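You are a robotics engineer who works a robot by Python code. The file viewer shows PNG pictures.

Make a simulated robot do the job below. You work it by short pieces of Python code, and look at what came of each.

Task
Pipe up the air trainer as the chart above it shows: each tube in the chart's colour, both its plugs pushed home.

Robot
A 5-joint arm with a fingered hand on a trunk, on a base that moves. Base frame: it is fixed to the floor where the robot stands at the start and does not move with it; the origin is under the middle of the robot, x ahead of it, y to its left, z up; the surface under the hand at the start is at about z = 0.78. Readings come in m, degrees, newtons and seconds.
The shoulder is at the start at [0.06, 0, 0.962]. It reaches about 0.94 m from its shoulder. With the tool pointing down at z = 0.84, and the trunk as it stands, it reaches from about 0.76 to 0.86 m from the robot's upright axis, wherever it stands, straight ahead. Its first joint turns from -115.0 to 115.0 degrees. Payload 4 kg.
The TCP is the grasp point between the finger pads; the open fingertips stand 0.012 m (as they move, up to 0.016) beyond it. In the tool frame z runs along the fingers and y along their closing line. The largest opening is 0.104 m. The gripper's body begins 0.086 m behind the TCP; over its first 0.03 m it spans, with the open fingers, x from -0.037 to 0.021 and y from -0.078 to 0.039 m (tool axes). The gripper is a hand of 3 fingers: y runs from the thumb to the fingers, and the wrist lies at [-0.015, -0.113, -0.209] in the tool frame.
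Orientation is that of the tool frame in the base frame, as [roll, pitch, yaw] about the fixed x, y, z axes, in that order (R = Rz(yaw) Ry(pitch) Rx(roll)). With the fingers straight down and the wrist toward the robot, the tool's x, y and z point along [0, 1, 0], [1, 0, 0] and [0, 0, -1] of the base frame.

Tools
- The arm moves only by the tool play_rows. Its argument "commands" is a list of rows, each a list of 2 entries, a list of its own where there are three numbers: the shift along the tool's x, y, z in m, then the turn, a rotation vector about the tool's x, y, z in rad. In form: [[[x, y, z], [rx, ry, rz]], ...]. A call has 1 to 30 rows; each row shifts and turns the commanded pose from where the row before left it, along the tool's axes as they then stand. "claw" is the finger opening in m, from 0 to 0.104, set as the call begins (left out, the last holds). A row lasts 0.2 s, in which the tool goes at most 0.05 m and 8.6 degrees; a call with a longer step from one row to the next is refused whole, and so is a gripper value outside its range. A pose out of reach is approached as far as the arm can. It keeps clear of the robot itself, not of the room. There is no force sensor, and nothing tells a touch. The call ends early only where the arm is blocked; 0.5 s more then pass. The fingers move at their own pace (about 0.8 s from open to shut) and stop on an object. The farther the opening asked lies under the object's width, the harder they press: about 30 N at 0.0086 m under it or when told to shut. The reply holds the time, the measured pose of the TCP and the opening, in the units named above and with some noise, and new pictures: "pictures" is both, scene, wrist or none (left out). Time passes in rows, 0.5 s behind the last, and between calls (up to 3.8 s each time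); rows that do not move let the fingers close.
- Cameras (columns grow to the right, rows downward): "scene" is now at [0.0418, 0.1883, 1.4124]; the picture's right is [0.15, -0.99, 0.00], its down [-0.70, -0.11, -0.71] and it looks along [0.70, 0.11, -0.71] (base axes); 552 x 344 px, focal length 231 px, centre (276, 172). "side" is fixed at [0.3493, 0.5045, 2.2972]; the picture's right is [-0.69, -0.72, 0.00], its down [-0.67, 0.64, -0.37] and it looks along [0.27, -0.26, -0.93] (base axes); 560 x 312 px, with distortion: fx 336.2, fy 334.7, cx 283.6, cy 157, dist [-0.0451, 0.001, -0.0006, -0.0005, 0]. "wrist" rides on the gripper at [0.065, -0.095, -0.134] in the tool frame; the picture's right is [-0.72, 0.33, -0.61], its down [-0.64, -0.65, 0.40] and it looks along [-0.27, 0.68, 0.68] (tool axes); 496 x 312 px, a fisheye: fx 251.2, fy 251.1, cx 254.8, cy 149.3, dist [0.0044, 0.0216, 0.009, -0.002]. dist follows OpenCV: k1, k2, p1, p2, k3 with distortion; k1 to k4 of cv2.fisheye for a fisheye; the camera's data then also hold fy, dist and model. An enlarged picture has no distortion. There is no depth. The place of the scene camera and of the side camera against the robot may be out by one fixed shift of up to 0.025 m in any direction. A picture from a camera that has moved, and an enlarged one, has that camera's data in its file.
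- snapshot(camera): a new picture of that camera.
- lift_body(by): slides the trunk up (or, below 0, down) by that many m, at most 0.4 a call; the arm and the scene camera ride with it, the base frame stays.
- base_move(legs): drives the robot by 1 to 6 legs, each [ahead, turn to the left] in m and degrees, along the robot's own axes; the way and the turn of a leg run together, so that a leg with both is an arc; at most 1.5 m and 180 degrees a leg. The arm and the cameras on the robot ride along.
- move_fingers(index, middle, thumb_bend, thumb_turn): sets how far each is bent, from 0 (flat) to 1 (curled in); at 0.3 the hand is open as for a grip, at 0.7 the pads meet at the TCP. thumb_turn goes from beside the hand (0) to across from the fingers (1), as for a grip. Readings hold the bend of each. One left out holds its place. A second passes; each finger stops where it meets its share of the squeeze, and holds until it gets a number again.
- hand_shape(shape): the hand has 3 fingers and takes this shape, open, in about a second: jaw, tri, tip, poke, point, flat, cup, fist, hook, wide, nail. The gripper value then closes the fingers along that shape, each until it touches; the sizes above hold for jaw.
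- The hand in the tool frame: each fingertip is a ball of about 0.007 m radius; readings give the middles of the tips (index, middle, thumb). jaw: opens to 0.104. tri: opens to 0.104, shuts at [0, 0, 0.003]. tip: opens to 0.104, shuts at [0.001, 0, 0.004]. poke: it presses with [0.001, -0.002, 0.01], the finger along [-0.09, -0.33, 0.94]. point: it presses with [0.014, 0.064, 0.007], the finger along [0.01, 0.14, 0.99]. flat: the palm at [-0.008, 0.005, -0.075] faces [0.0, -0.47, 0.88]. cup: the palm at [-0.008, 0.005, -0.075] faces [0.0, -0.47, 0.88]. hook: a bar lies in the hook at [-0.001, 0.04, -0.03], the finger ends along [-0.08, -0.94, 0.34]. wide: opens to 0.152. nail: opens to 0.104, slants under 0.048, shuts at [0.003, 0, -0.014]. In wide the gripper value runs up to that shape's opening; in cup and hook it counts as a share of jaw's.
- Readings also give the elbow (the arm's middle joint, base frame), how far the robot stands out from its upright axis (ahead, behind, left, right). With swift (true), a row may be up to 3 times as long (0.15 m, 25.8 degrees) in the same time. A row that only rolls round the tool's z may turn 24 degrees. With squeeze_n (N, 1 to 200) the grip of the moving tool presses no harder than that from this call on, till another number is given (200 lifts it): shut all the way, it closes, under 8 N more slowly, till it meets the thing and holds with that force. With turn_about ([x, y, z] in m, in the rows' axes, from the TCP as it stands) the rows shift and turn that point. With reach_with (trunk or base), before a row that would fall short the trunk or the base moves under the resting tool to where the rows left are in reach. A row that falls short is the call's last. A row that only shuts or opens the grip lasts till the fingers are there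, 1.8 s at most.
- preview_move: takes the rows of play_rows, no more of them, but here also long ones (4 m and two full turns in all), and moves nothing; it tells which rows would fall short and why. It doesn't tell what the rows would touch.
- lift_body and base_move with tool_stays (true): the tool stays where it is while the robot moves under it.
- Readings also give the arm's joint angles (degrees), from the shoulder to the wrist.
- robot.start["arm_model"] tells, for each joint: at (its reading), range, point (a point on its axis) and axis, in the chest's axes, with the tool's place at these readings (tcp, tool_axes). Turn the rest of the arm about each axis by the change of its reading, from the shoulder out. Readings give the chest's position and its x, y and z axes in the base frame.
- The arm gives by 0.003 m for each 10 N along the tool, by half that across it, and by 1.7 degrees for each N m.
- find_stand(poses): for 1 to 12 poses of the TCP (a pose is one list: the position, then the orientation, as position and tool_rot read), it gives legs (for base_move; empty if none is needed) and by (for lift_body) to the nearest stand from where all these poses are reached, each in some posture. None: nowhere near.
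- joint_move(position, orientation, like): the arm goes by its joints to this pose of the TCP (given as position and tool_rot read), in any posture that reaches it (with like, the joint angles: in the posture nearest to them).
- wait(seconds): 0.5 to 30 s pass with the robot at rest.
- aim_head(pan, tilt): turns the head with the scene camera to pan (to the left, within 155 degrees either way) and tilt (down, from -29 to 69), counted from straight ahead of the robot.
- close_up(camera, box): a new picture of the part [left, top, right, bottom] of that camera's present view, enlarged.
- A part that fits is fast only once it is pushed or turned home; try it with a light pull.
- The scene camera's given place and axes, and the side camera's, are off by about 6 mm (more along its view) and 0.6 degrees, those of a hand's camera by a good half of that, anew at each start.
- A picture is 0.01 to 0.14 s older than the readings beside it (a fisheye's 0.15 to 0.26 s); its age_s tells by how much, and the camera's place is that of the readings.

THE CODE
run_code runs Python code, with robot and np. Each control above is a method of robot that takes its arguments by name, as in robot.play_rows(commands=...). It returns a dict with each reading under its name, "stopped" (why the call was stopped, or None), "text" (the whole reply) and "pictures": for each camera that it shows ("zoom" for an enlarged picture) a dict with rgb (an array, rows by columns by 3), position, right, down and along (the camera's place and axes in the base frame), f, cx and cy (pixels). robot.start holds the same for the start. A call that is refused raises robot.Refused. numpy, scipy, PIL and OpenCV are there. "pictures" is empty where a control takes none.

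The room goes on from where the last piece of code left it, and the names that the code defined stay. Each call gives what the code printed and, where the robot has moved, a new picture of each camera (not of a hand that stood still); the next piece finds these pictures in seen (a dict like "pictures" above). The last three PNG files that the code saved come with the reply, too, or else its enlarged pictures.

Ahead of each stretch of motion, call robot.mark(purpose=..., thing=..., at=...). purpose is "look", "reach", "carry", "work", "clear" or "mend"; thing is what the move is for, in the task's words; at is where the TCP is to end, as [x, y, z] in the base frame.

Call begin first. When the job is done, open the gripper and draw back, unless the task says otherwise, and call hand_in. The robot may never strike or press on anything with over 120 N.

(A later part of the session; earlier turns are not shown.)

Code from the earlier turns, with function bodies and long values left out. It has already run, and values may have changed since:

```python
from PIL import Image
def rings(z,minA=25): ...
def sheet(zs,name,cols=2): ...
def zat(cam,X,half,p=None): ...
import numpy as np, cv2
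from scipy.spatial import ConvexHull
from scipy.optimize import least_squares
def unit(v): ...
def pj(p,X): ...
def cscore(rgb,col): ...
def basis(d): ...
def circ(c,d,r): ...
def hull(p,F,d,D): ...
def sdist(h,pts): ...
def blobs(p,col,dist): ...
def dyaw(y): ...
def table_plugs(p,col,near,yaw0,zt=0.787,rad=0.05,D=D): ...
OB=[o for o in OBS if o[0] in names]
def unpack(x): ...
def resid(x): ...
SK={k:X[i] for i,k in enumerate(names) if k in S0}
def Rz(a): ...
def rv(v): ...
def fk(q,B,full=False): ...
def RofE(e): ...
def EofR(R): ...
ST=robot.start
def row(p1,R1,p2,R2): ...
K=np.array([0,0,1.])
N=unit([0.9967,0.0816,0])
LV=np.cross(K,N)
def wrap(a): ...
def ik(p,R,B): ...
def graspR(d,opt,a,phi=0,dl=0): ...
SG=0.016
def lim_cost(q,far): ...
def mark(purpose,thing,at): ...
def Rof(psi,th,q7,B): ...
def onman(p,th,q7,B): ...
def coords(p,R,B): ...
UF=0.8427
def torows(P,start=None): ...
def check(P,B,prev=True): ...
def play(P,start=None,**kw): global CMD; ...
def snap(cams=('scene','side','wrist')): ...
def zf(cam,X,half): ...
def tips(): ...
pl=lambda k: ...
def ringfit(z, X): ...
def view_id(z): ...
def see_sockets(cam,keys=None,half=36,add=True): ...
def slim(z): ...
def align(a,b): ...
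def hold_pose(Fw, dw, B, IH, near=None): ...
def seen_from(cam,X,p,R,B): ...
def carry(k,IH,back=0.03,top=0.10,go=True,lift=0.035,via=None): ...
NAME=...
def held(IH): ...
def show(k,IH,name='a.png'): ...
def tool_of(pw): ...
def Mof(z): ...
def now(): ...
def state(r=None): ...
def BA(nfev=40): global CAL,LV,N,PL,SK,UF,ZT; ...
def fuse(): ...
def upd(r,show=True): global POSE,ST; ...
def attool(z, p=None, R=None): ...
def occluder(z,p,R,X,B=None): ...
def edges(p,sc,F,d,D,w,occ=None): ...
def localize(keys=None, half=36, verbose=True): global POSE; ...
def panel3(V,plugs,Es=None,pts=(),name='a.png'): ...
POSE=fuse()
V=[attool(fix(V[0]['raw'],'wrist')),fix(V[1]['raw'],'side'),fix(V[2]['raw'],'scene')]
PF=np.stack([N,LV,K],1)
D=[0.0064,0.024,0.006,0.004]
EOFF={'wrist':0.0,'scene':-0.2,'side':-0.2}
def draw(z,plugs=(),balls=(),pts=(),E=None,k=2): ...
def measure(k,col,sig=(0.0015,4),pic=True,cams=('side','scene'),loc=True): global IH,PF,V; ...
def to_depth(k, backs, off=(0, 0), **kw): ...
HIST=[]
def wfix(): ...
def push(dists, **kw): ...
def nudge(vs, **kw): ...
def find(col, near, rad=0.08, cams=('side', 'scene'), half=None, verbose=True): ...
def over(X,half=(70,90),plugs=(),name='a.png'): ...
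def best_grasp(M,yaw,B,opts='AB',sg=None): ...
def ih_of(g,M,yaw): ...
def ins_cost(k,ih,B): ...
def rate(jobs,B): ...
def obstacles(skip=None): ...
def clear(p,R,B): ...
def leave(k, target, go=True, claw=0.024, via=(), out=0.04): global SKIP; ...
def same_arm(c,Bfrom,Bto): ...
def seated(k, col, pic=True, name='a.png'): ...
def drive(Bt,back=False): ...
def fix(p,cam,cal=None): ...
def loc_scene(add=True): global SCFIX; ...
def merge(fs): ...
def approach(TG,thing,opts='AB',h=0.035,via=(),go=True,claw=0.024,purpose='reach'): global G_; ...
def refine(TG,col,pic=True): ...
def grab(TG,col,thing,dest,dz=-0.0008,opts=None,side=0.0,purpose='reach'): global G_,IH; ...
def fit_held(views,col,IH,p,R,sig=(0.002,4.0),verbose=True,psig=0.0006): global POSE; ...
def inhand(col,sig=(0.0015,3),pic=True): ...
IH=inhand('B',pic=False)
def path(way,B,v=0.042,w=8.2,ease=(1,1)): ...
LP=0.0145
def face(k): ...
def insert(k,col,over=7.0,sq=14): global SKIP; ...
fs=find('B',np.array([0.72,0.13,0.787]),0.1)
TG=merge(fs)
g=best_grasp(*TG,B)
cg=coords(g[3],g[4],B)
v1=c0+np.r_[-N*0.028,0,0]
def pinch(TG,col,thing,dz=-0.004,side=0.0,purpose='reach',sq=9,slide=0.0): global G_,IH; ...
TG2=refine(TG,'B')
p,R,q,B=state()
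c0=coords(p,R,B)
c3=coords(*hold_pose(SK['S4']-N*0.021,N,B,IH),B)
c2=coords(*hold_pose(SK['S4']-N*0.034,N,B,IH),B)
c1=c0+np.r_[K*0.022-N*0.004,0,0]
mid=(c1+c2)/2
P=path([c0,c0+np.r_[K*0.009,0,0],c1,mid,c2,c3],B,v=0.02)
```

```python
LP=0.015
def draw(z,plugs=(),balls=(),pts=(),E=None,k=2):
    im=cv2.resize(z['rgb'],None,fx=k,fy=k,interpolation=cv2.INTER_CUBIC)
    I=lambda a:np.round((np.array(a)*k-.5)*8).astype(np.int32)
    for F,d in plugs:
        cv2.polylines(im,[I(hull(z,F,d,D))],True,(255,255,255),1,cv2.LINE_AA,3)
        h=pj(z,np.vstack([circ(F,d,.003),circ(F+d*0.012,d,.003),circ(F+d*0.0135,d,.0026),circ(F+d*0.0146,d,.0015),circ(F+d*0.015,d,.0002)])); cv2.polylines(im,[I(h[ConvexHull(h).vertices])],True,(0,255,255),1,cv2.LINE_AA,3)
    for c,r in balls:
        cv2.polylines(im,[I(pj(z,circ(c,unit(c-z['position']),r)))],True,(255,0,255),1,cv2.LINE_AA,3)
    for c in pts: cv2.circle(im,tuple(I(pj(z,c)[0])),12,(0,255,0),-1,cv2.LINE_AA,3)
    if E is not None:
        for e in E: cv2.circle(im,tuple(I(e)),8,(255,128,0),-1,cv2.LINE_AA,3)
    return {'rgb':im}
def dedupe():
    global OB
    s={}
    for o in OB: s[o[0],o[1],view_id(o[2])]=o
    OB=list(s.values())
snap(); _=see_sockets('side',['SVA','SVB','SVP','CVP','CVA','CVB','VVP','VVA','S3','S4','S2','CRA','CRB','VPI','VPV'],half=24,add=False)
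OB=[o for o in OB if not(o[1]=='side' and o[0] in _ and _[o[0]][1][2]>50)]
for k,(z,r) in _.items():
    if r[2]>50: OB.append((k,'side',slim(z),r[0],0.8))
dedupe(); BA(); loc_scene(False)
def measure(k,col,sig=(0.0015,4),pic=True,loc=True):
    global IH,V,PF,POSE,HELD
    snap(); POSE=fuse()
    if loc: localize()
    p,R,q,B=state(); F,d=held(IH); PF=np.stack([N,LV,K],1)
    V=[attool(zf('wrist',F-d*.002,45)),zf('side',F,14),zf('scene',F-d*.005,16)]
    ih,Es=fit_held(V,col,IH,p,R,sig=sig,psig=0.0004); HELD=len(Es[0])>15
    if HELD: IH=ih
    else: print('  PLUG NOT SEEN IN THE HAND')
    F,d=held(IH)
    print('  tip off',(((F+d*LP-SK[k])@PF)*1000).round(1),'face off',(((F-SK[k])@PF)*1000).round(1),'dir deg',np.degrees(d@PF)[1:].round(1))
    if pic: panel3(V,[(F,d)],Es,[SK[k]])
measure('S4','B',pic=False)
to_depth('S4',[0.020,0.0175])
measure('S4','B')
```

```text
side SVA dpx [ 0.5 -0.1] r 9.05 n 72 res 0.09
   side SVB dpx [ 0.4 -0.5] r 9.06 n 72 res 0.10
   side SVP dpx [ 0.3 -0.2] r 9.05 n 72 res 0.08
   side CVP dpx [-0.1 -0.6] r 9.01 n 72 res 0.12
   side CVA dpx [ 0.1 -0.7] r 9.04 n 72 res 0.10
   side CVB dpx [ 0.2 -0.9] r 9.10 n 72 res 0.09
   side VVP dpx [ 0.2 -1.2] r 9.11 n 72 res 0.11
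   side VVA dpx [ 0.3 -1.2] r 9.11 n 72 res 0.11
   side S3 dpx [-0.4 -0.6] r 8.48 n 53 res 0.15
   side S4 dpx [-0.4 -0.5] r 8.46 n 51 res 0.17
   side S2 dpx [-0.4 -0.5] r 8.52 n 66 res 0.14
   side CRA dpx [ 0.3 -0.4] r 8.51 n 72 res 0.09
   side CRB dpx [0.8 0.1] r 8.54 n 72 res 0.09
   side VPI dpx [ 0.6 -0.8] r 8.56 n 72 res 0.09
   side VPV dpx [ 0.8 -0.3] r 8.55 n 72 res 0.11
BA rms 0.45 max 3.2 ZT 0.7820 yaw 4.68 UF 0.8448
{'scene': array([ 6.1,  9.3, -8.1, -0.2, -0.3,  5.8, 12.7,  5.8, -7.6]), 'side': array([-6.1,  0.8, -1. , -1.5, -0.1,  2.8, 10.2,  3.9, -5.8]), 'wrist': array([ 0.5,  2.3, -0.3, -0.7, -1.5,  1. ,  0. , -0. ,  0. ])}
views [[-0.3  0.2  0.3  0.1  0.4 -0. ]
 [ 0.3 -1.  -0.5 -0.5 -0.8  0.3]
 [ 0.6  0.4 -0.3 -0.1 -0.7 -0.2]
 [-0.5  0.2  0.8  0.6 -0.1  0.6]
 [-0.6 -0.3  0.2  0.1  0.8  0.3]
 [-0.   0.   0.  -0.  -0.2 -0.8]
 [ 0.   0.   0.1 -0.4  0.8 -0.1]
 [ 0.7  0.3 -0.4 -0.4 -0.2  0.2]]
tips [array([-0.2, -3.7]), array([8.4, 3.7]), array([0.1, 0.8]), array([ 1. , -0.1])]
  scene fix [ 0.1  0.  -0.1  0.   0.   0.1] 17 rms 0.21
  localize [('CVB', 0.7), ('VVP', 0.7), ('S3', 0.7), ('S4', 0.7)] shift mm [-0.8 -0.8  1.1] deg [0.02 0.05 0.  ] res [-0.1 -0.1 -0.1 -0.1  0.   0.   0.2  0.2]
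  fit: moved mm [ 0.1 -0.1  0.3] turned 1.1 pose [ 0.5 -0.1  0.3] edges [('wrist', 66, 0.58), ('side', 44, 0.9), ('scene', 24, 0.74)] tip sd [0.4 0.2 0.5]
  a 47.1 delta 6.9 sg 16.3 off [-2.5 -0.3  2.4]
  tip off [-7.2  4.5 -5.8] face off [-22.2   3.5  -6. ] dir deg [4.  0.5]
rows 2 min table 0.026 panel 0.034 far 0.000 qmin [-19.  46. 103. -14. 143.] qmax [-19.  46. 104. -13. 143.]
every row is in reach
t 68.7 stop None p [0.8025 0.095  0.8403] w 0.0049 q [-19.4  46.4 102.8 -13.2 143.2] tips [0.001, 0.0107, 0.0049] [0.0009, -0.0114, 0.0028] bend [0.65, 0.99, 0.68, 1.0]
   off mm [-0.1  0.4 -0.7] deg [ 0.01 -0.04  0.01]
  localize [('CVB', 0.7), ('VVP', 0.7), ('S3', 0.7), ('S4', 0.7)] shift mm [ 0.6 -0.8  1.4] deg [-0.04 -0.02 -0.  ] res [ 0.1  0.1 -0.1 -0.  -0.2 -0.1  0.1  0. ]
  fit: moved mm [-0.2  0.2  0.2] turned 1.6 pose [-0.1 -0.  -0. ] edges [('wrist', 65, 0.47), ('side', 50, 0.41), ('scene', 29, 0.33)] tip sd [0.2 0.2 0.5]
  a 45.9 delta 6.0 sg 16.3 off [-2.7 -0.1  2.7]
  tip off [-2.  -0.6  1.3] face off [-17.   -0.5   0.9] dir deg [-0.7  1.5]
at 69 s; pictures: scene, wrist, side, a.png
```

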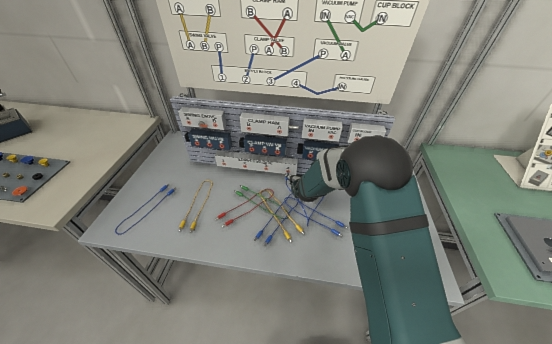

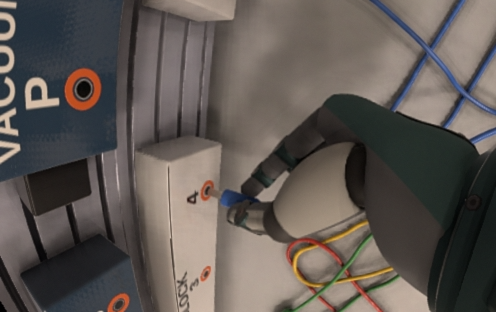

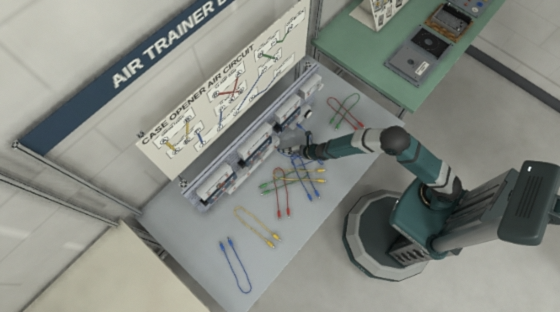

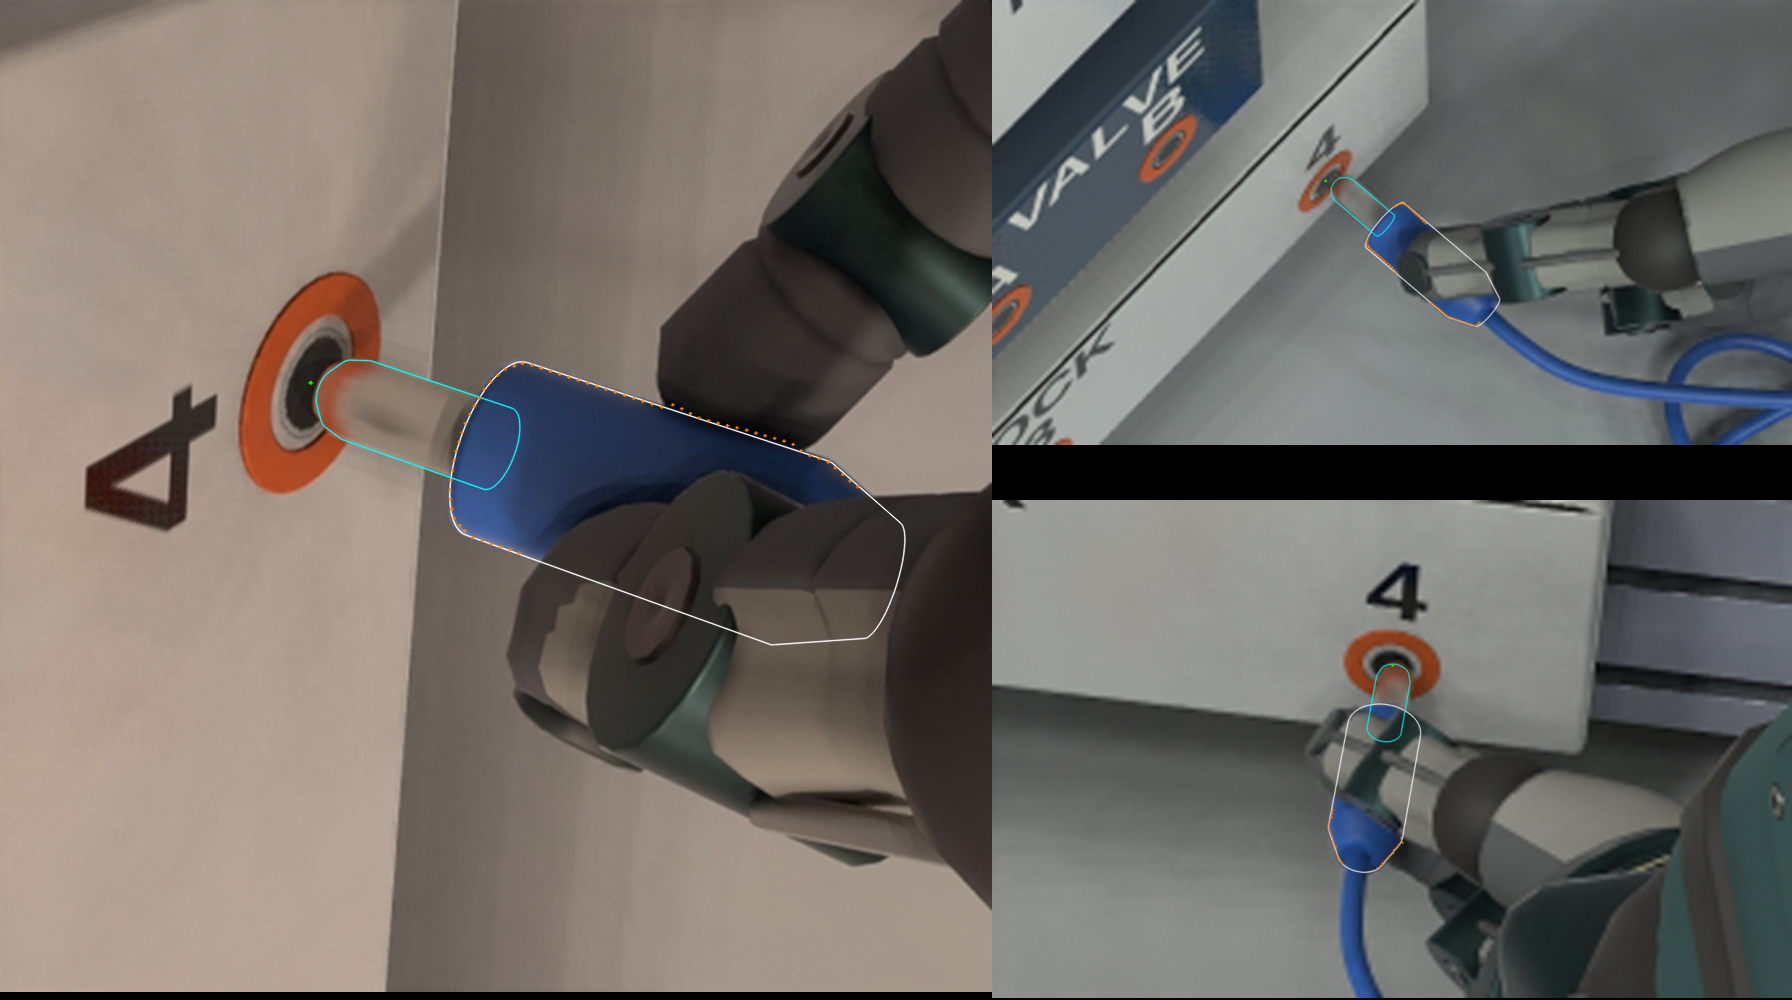

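```python
wfix()
mark('work','plug into socket '+NAME['S4'],hold_pose(SK['S4'],N,state()[3],IH)[0])
nudge([[0.8,0.5,-1.1],[1.7,0,0],[1.7,0,0],[1.7,0,0]])
measure('S4','B'); wfix(); sheet(HIST[-2:],'b.png')
```

```text
t 69.9 stop None p [0.8076 0.0979 0.8388] w 0.0049 q [-19.4  47.2 101.4 -12.6 143.2] tips [0.001, 0.0107, 0.0049] [0.0009, -0.0114, 0.0028] bend [0.65, 0.99, 0.68, 1.0]
   off mm [-1.2  2.7 -1.8] deg [0.18 0.01 0.07]
  localize [('CVB', 2.0), ('S3', 0.7), ('S4', 0.7)] shift mm [ 0.3 -1.8  1.1] deg [-0.01 -0.02  0.01] res [-0.1  0.4  0.1 -0.  -0.1 -0.2]
  fit: moved mm [-0.1  0.1  0.2] turned 1.3 pose [0.2 0.1 0.2] edges [('wrist', 65, 0.39), ('side', 52, 0.5), ('scene', 29, 0.3)] tip sd [0.2 0.2 0.5]
  a 44.7 delta 5.4 sg 16.3 off [-2.8 -0.1  2.9]
  tip off [3.3 0.8 0.2] face off [-11.7   1.1  -0.5] dir deg [-1.3  2.6]
at 70 s; pictures: scene, wrist, side, a.png, b.png
```

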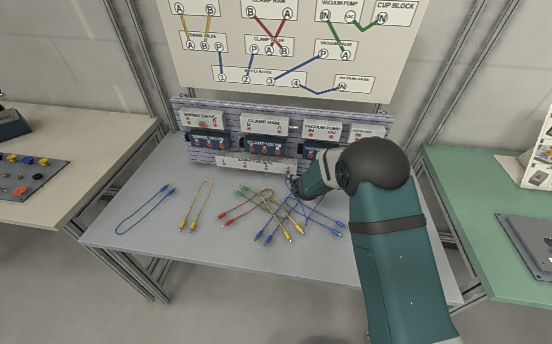

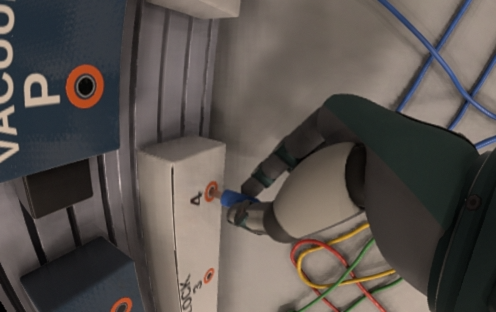

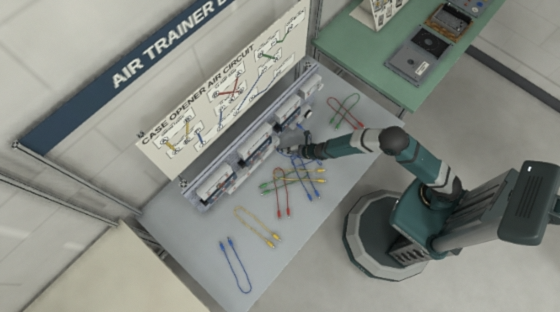

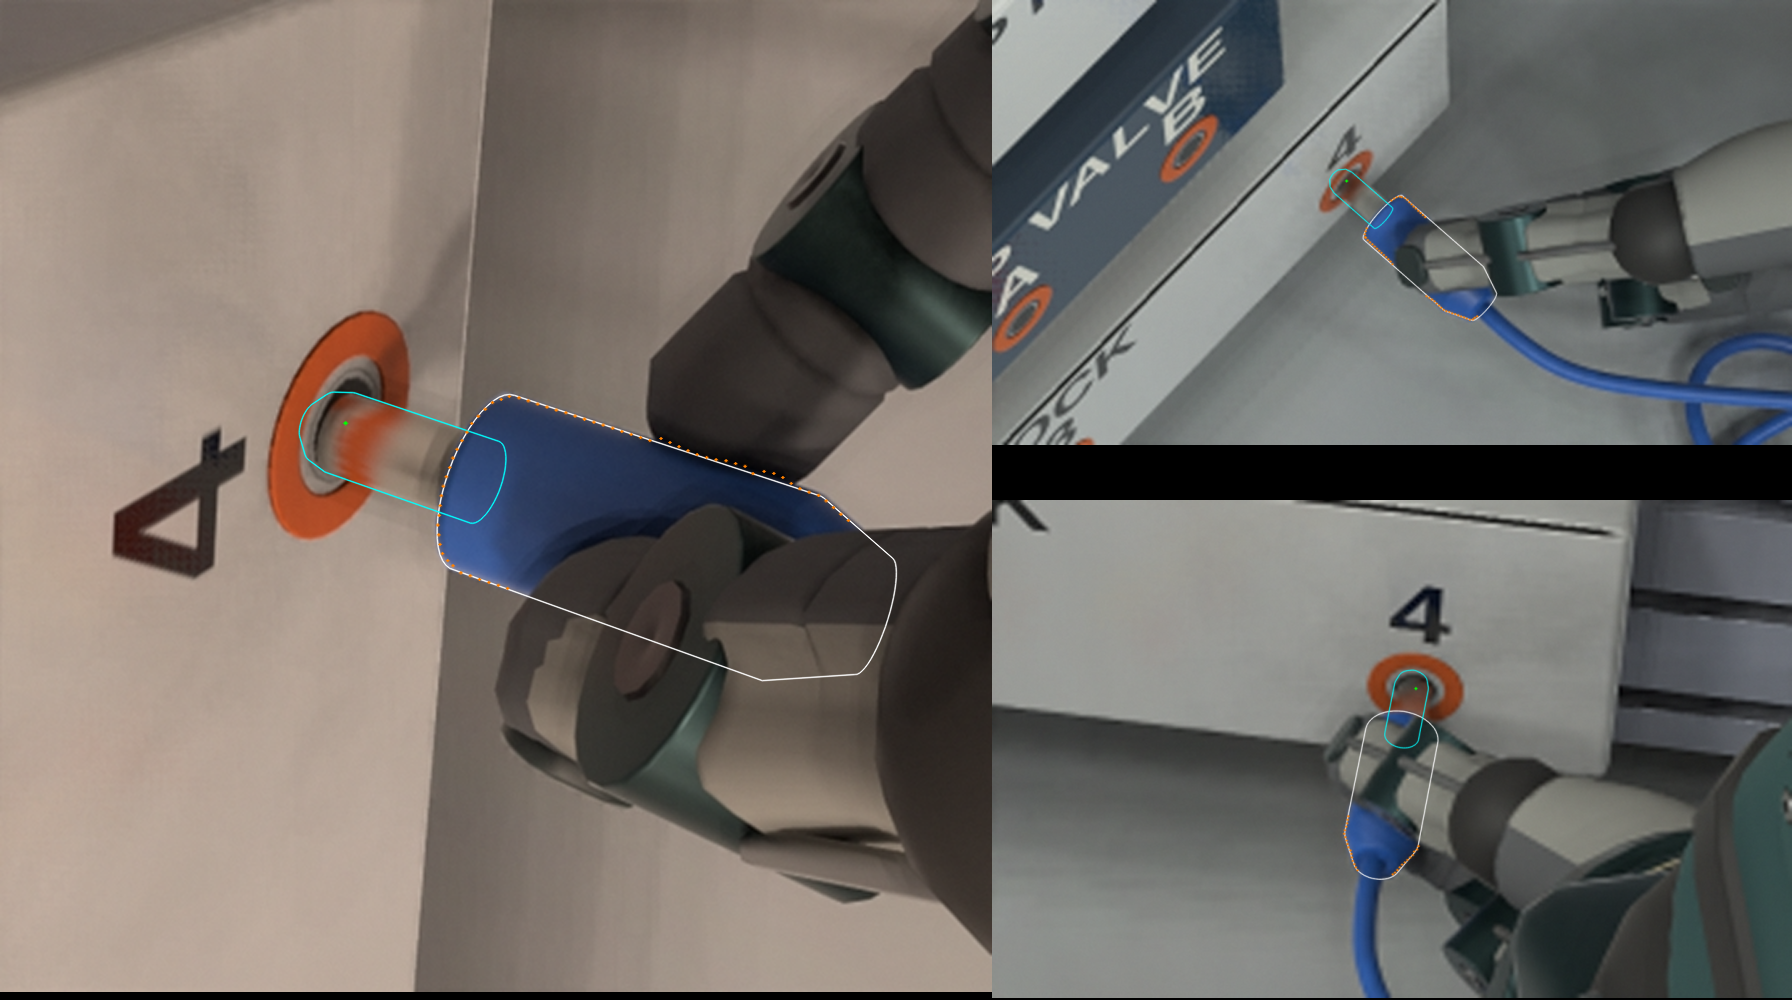

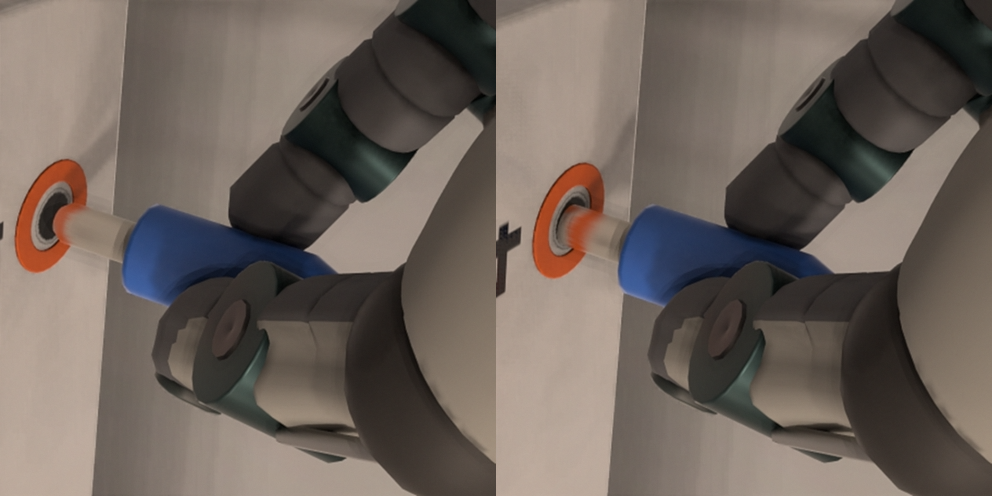

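```python
nudge([[1.5,-0.4,0.3],[1.5,0,0.3]])
measure('S4','B'); wfix(); sheet(HIST[-2:],'b.png')
```

```text
t 70.8 stop None p [0.81   0.096  0.8397] w 0.005 q [-19.2  47.2 101.1 -12.3 143.1] tips [0.001, 0.0107, 0.0049] [0.0013, -0.0116, 0.0035] bend [0.65, 0.99, 0.68, 1.0]
   off mm [-1.2 -0.1 -1.1] deg [ 0.12  0.02 -0.06]
  localize [('VVP', 0.7), ('S3', 0.7), ('S4', 0.7)] shift mm [ 0.4 -0.8  1.1] deg [-0.02  0.02 -0.03] res [-0.1  0.  -0.3 -0.   0.3 -0.1]
  fit: moved mm [-0.7  0.  -0.5] turned 2.4 pose [ 0.  -0.1 -0. ] edges [('wrist', 62, 0.34), ('side', 51, 0.6), ('scene', 32, 0.35)] tip sd [0.2 0.2 0.5]
  a 46.8 delta 6.6 sg 15.2 off [-3.   0.2  2.8]
  tip off [ 4.7  0.2 -0.5] face off [-10.3   0.3  -0.6] dir deg [-0.1  0.5]
at 71 s; pictures: scene, wrist, side, a.png, b.png
```

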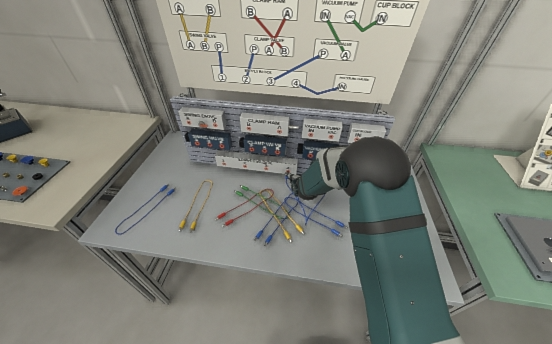

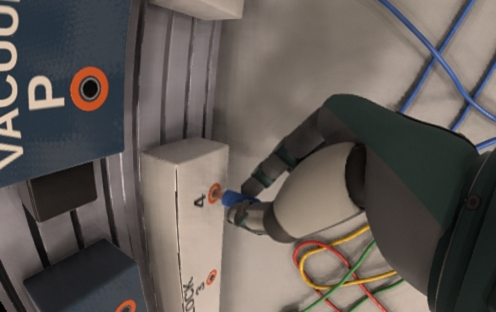

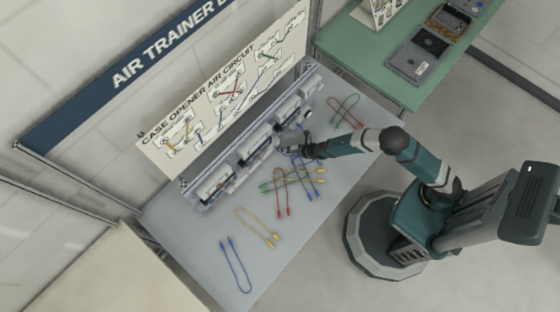

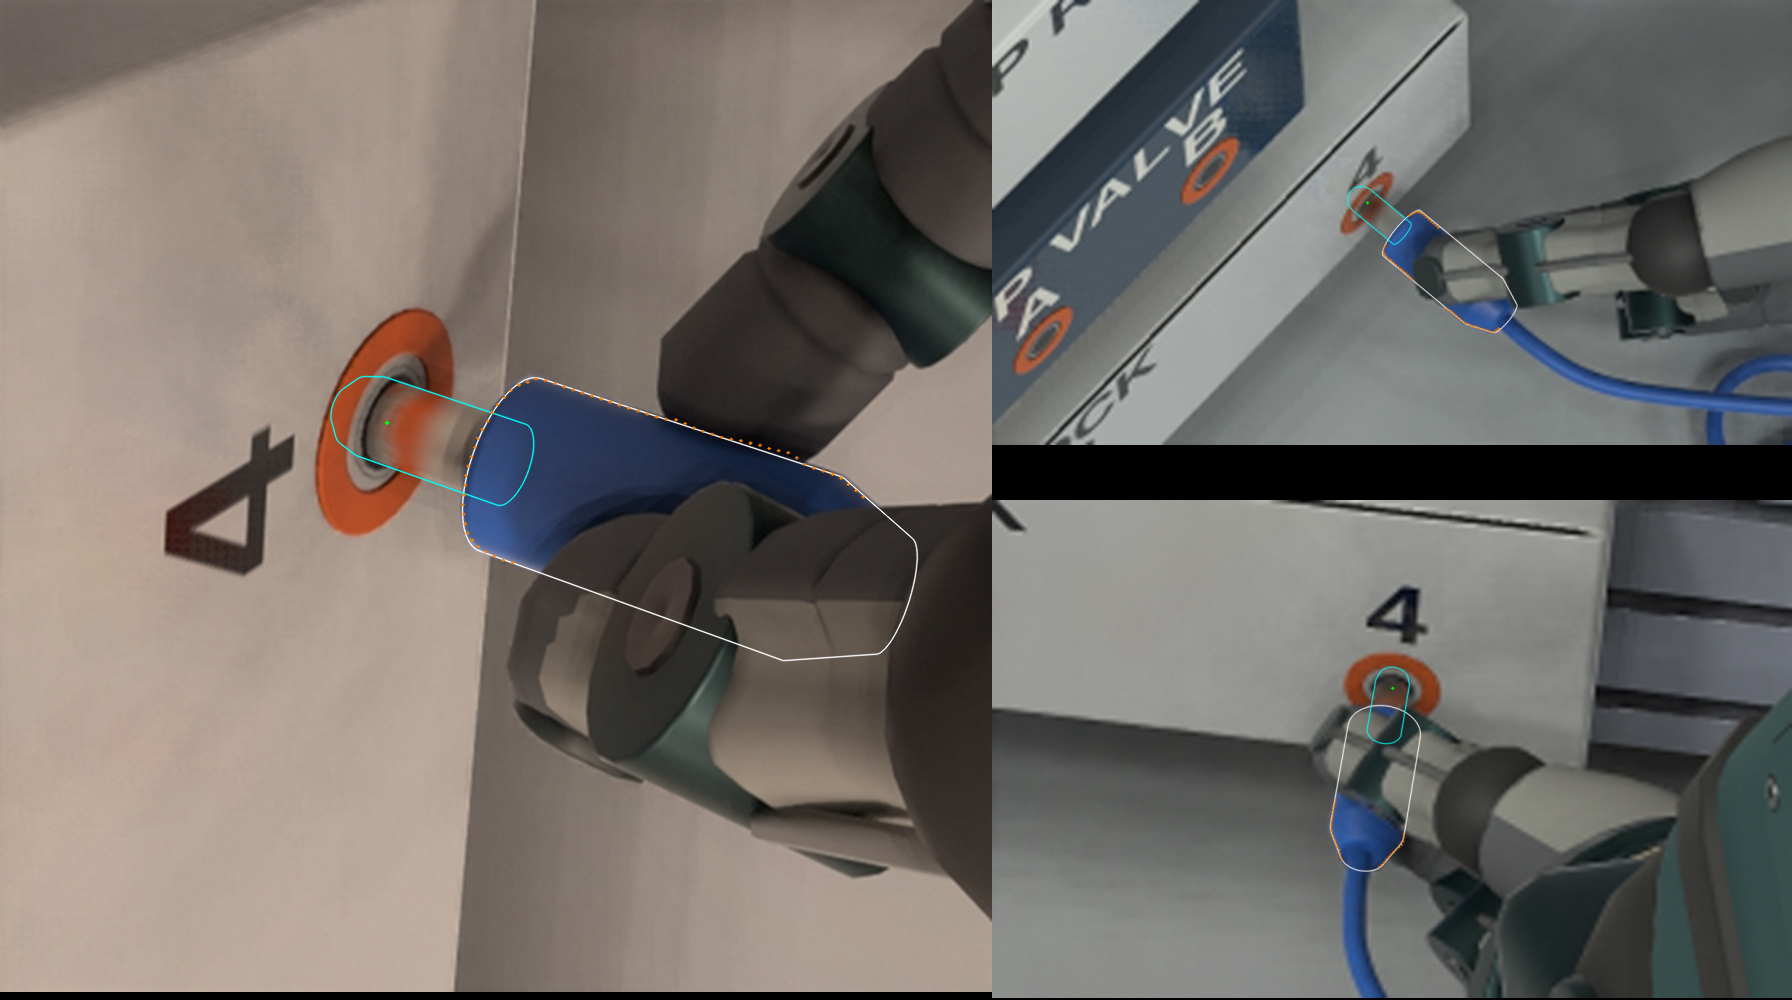

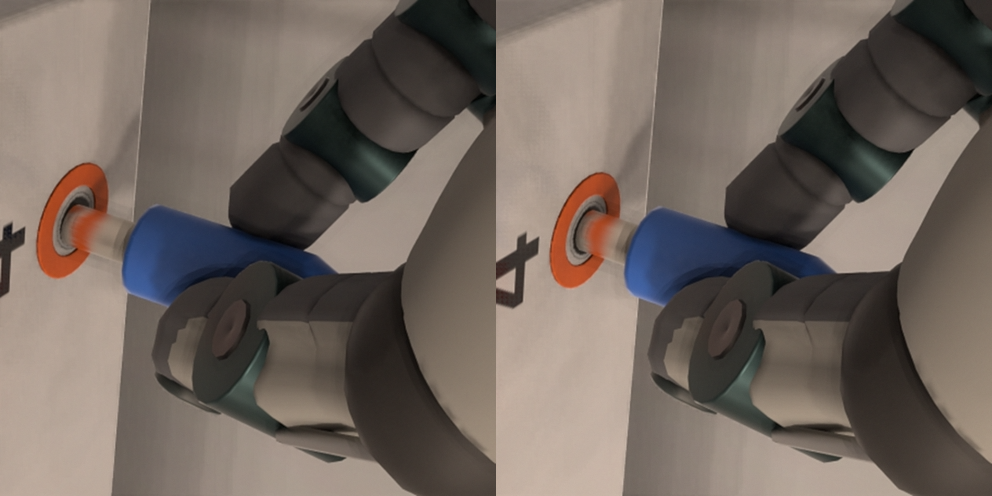

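```python
nudge([[0,0,0],[0.9,0.2,0],[0.9,0.2,0]],squeeze_n=16,claw=0.0)
measure('S4','B'); wfix(); sheet(HIST[-2:],'b.png')
```

```text
t 71.8 stop None p [0.8108 0.0962 0.8386] w 0.0043 q [-19.2  47.4 100.6 -11.6 143.1] tips [0.0033, 0.0104, 0.0047] [0.0007, -0.0095, 0.0018] bend [0.66, 1.0, 0.68, 1.0]
   off mm [-1.3  0.5 -2.2] deg [-0.02  0.36 -0.08]
  localize [('VVP', 0.7), ('S3', 0.7), ('S4', 0.7)] shift mm [-0.  -0.8  0.9] deg [ 0.06 -0.    0.03] res [ 0.   0.   0.   0.5 -0.  -0.4]
  fit: moved mm [ 0.6  1.  -0.1] turned 3.9 pose [ 0.1 -0.   0. ] edges [('wrist', 65, 0.4), ('side', 59, 0.49), ('scene', 29, 0.15)] tip sd [0.2 0.2 0.5]
  a 46.4 delta 2.7 sg 15.6 off [-3.5  0.2  3.3]
  tip off [ 5.6  0.3 -0.5] face off [-9.4 -0.  -1.5] dir deg [1.2 3.8]
at 72 s; pictures: scene, wrist, side, a.png, b.png
```

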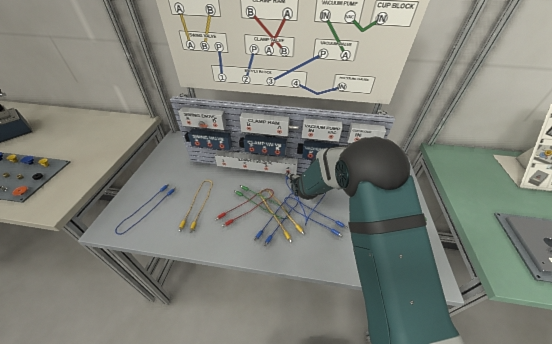

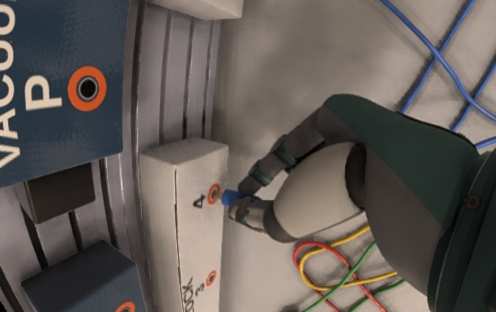

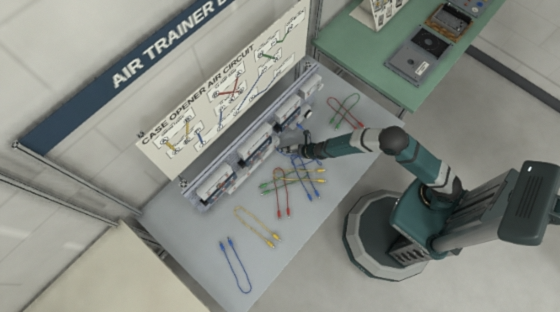

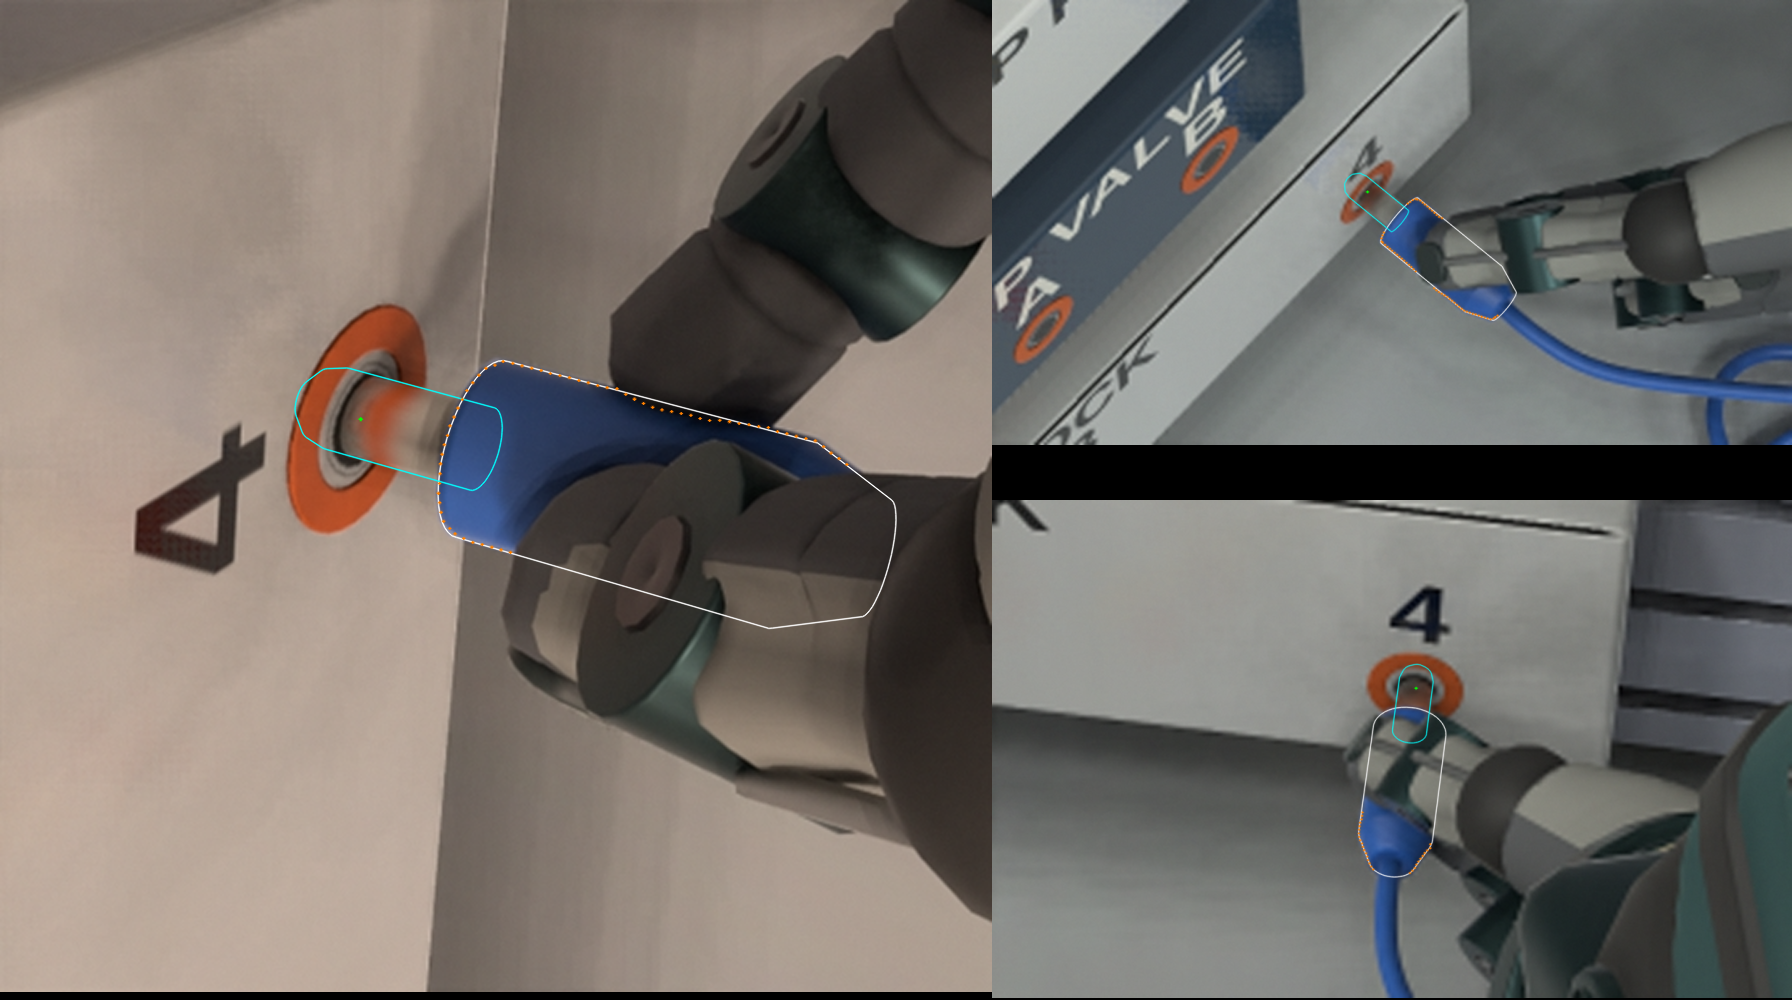

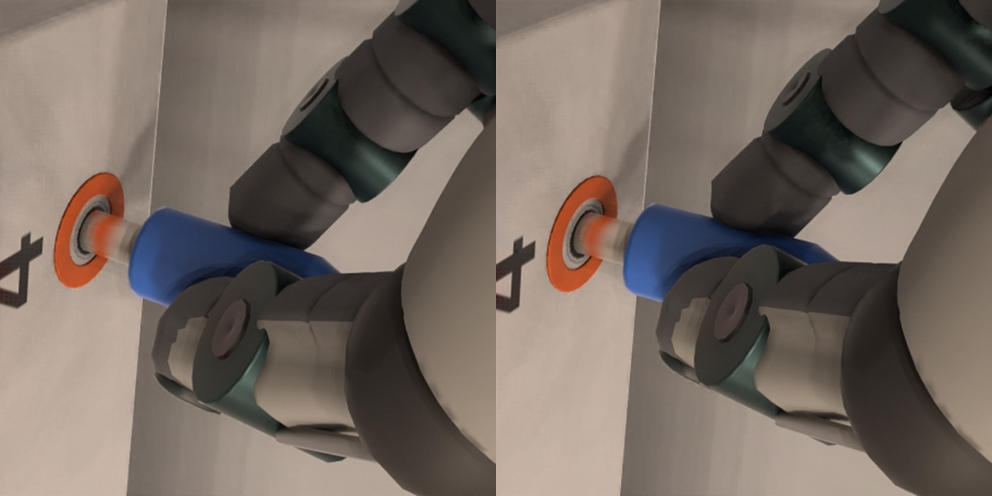

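```python
upd(robot.play_rows(commands=[[[0,0,0],[0,0,0]]],claw=0.018,squeeze_n=9,pictures='none'))
def fit_free(k,col,F,d,sig=(0.003,10),pic=True):
    # pose of a plug that is not in the pinch
    global POSE
    snap(); POSE=fuse(); localize(); p,R,q,B=state(); PF=np.stack([N,LV,K],1)
    V=[attool(zf('wrist',F-d*.004,45)),zf('side',F,14),zf('scene',F-d*.005,16)]; a,b=basis(d)
    def mk(x): e=unit(d+a*x[3]+b*x[4]); return F+x[:3],e
    SC=[cscore(z['rgb'],col) for z in V]; x=np.zeros(5)
    for w in(0.005,0.004,0.003,0.002,0.001):
        Es=[edges(z,sc,*mk(x),D,max(2,w*z['f']/((F-z['position'])@z['along'])),occluder(z,p,R,F-d*SG)) for z,sc in zip(V,SC)]
        def f(x):
            r=[x[:3]/sig[0],x[3:]/np.radians(sig[1])]
            for z,E in zip(V,Es):
                if len(E)>5: e=(sdist(hull(z,*mk(x),D),E)-EOFF[z['cam']])/(1.0 if z['cam']=='wrist' else 0.6); r.append(np.sign(e)*np.sqrt(np.log1p(e*e))*0.4)
            return np.concatenate(r)
        x=least_squares(f,x,x_scale=[.001]*3+[.02]*2).x
    F,d=mk(x); print('  free plug: face off',(((F-SK[k])@PF)*1000).round(1),'dir deg',np.degrees(d@PF)[1:].round(1),'edges',[len(E) for E in Es])
    if pic: panel3(V,[(F,d)],Es,[SK[k]])
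    return F,d
Fd=fit_free('S4','B',*held(IH)); wfix(); sheet(HIST[-2:],'b.png')
```

```text
t 73.1 stop None p [0.8138 0.097  0.8398] w 0.0218 q [-19.2  47.5 100.2 -11.7 143. ] tips [0.0009, 0.0164, 0.0037] [-0.0001, -0.0174, 0.0014] bend [0.62, 0.94, 0.62, 1.0]
  localize [('VVP', 0.7), ('S3', 0.7), ('S4', 0.7)] shift mm [ 0.1 -0.6  1. ] deg [-0.01  0.02 -0.03] res [-0.1 -0.  -0.3 -0.1  0.3  0.1]
  free plug: face off [-9.3  0.6 -1.6] dir deg [-0.7  2.4] edges [74, 45, 44]
at 73 s; pictures: scene, wrist, side, a.png, b.png
```

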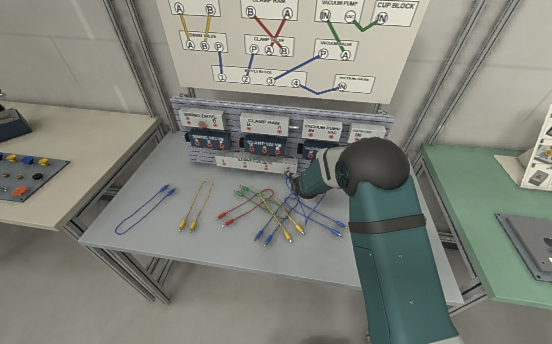

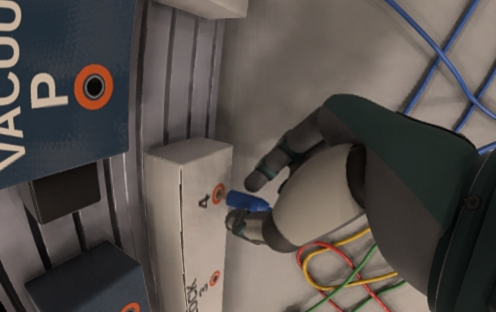

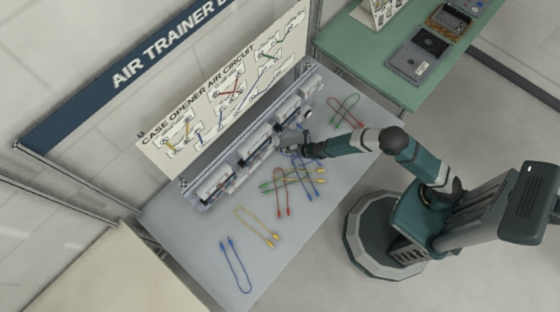

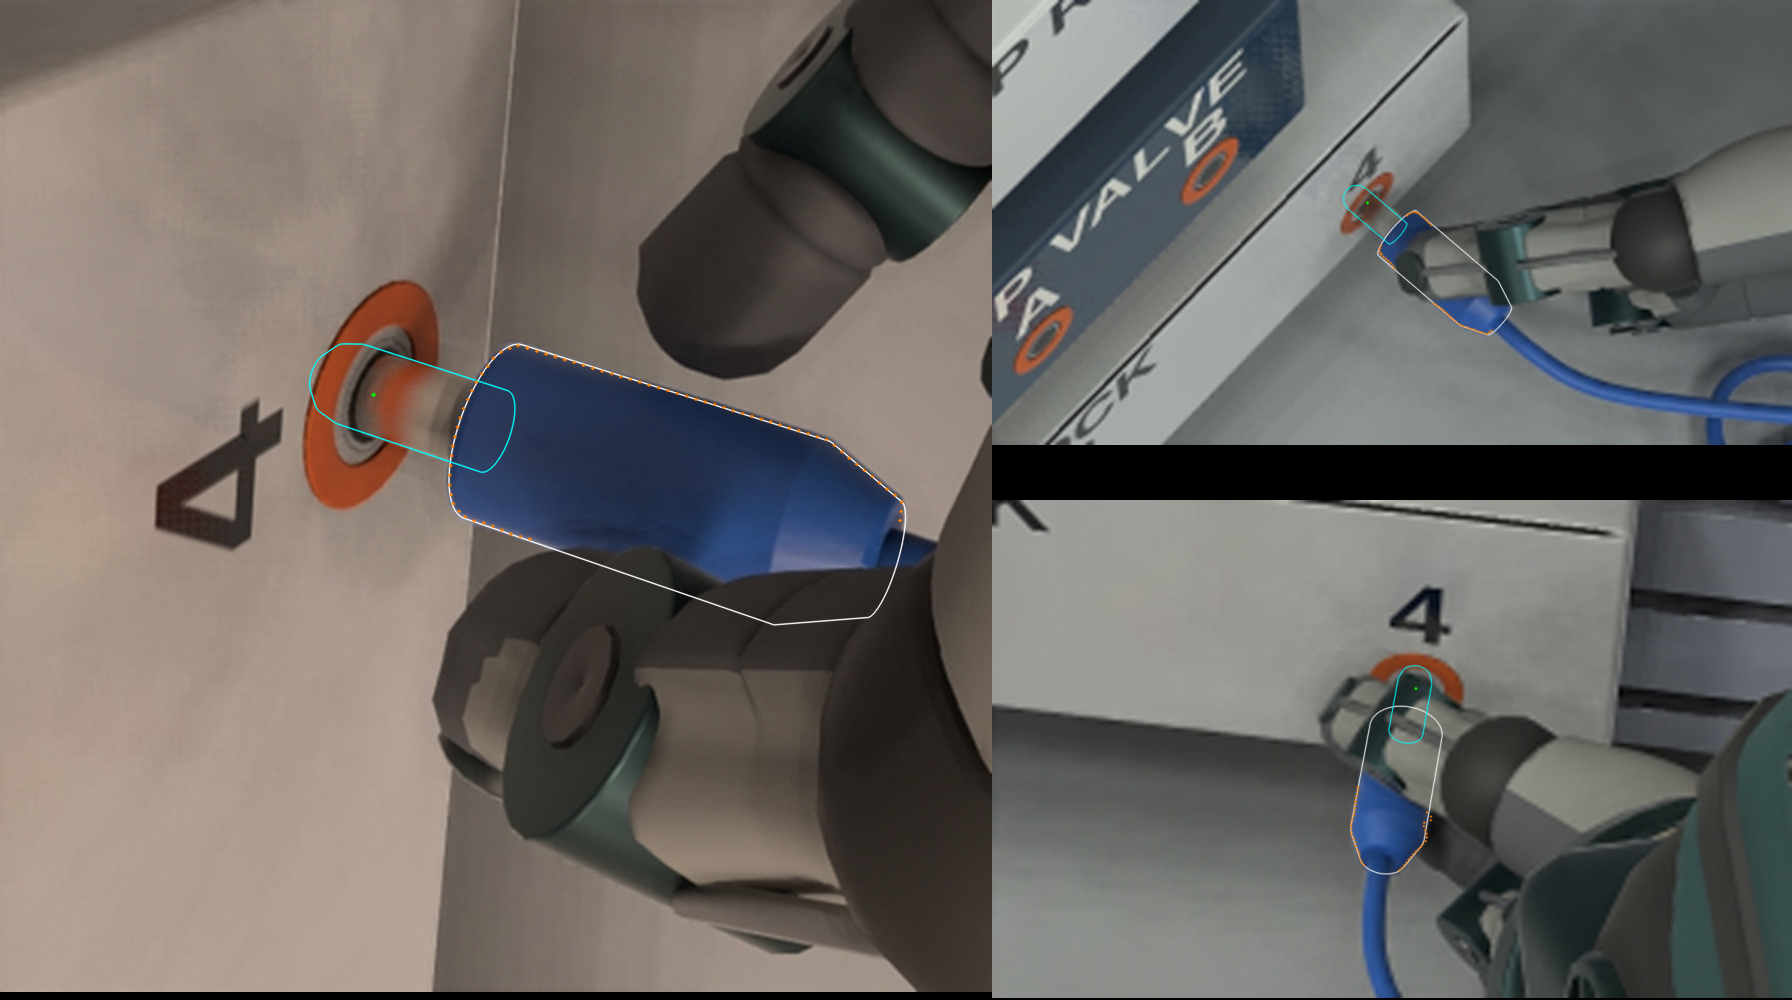

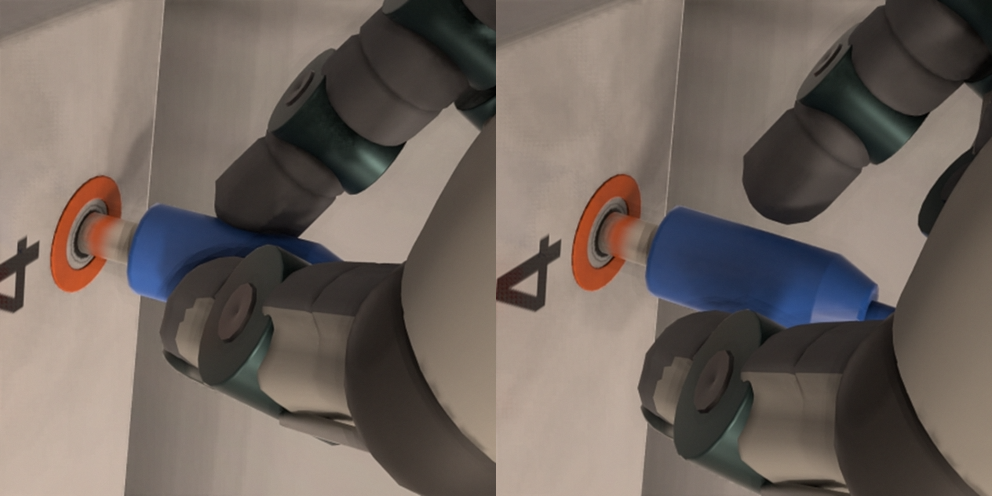

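```python
CC=np.array([0.0008,-0.0006,0.0038])
def regrip(k,col,Fd,sg=0.018,deep=0.0005,sq=16):
    global IH
    p,R,q,B=state(); F,d=Fd; dt=R.T@d; dn=unit(np.array([0,0,1.])-dt*dt[2]); dn[1]=0; dn=unit(dn-dt*(dn@dt))
    ih=(CC+dt*sg-dn*deep,dt); st=hold_pose(p+R@ih[0],d,B,ih); tg=hold_pose(F,d,B,ih); print('  shift',(tg[0]-st[0])@np.stack([N,LV,K],1)*1000)
    play([tg],start=st)
    upd(robot.play_rows(commands=[[[0,0,0],[0,0,0]]]*2,claw=0.0,squeeze_n=sq,pictures='none')); IH=ih
regrip('S4','B',Fd)
measure('S4','B'); wfix(); sheet(HIST[-2:],'b.png')
```

```text
shift [-4.73    3.49   -3.9598]
t 73.7 stop None p [0.8078 0.0998 0.8356] w 0.0218 q [-19.6  47.7 101.  -12.6 143.3] tips [0.0009, 0.0164, 0.0037] [-0.0001, -0.0174, 0.0014] bend [0.62, 0.93, 0.62, 1.0]
   off mm [-1.1  0.3 -1.2] deg [-0.17  0.01  0.11]
t 75.0 stop None p [0.8073 0.0999 0.8343] w 0.0122 q [-19.6  47.7 101.1 -12.4 143.3] tips [0.0047, 0.0097, 0.004] [0.0007, -0.0122, 0.0025] bend [0.68, 0.95, 0.65, 1.0]
  localize [('S3', 0.7), ('S4', 0.7)] shift mm [ 1.  -0.8  2.2] deg [ 0.04 -0.    0.01] res [-0.   0.3 -0.1 -0.3]
  fit: moved mm [ 1.4 -0.7 -1. ] turned 3.2 pose [ 0.1 -0.3  0.1] edges [('wrist', 78, 0.38), ('side', 40, 0.51), ('scene', 7, 0.75)] tip sd [0.2 0.2 0.6]
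  a 48.7 delta 5.2 sg 17.3 off [ 0.4  0.1 -0.3]
  tip off [ 5.3  0.3 -0.9] face off [-9.7 -0.3 -1.1] dir deg [2.3 0.5]
at 75 s; pictures: scene, wrist, side, a.png, b.png
```

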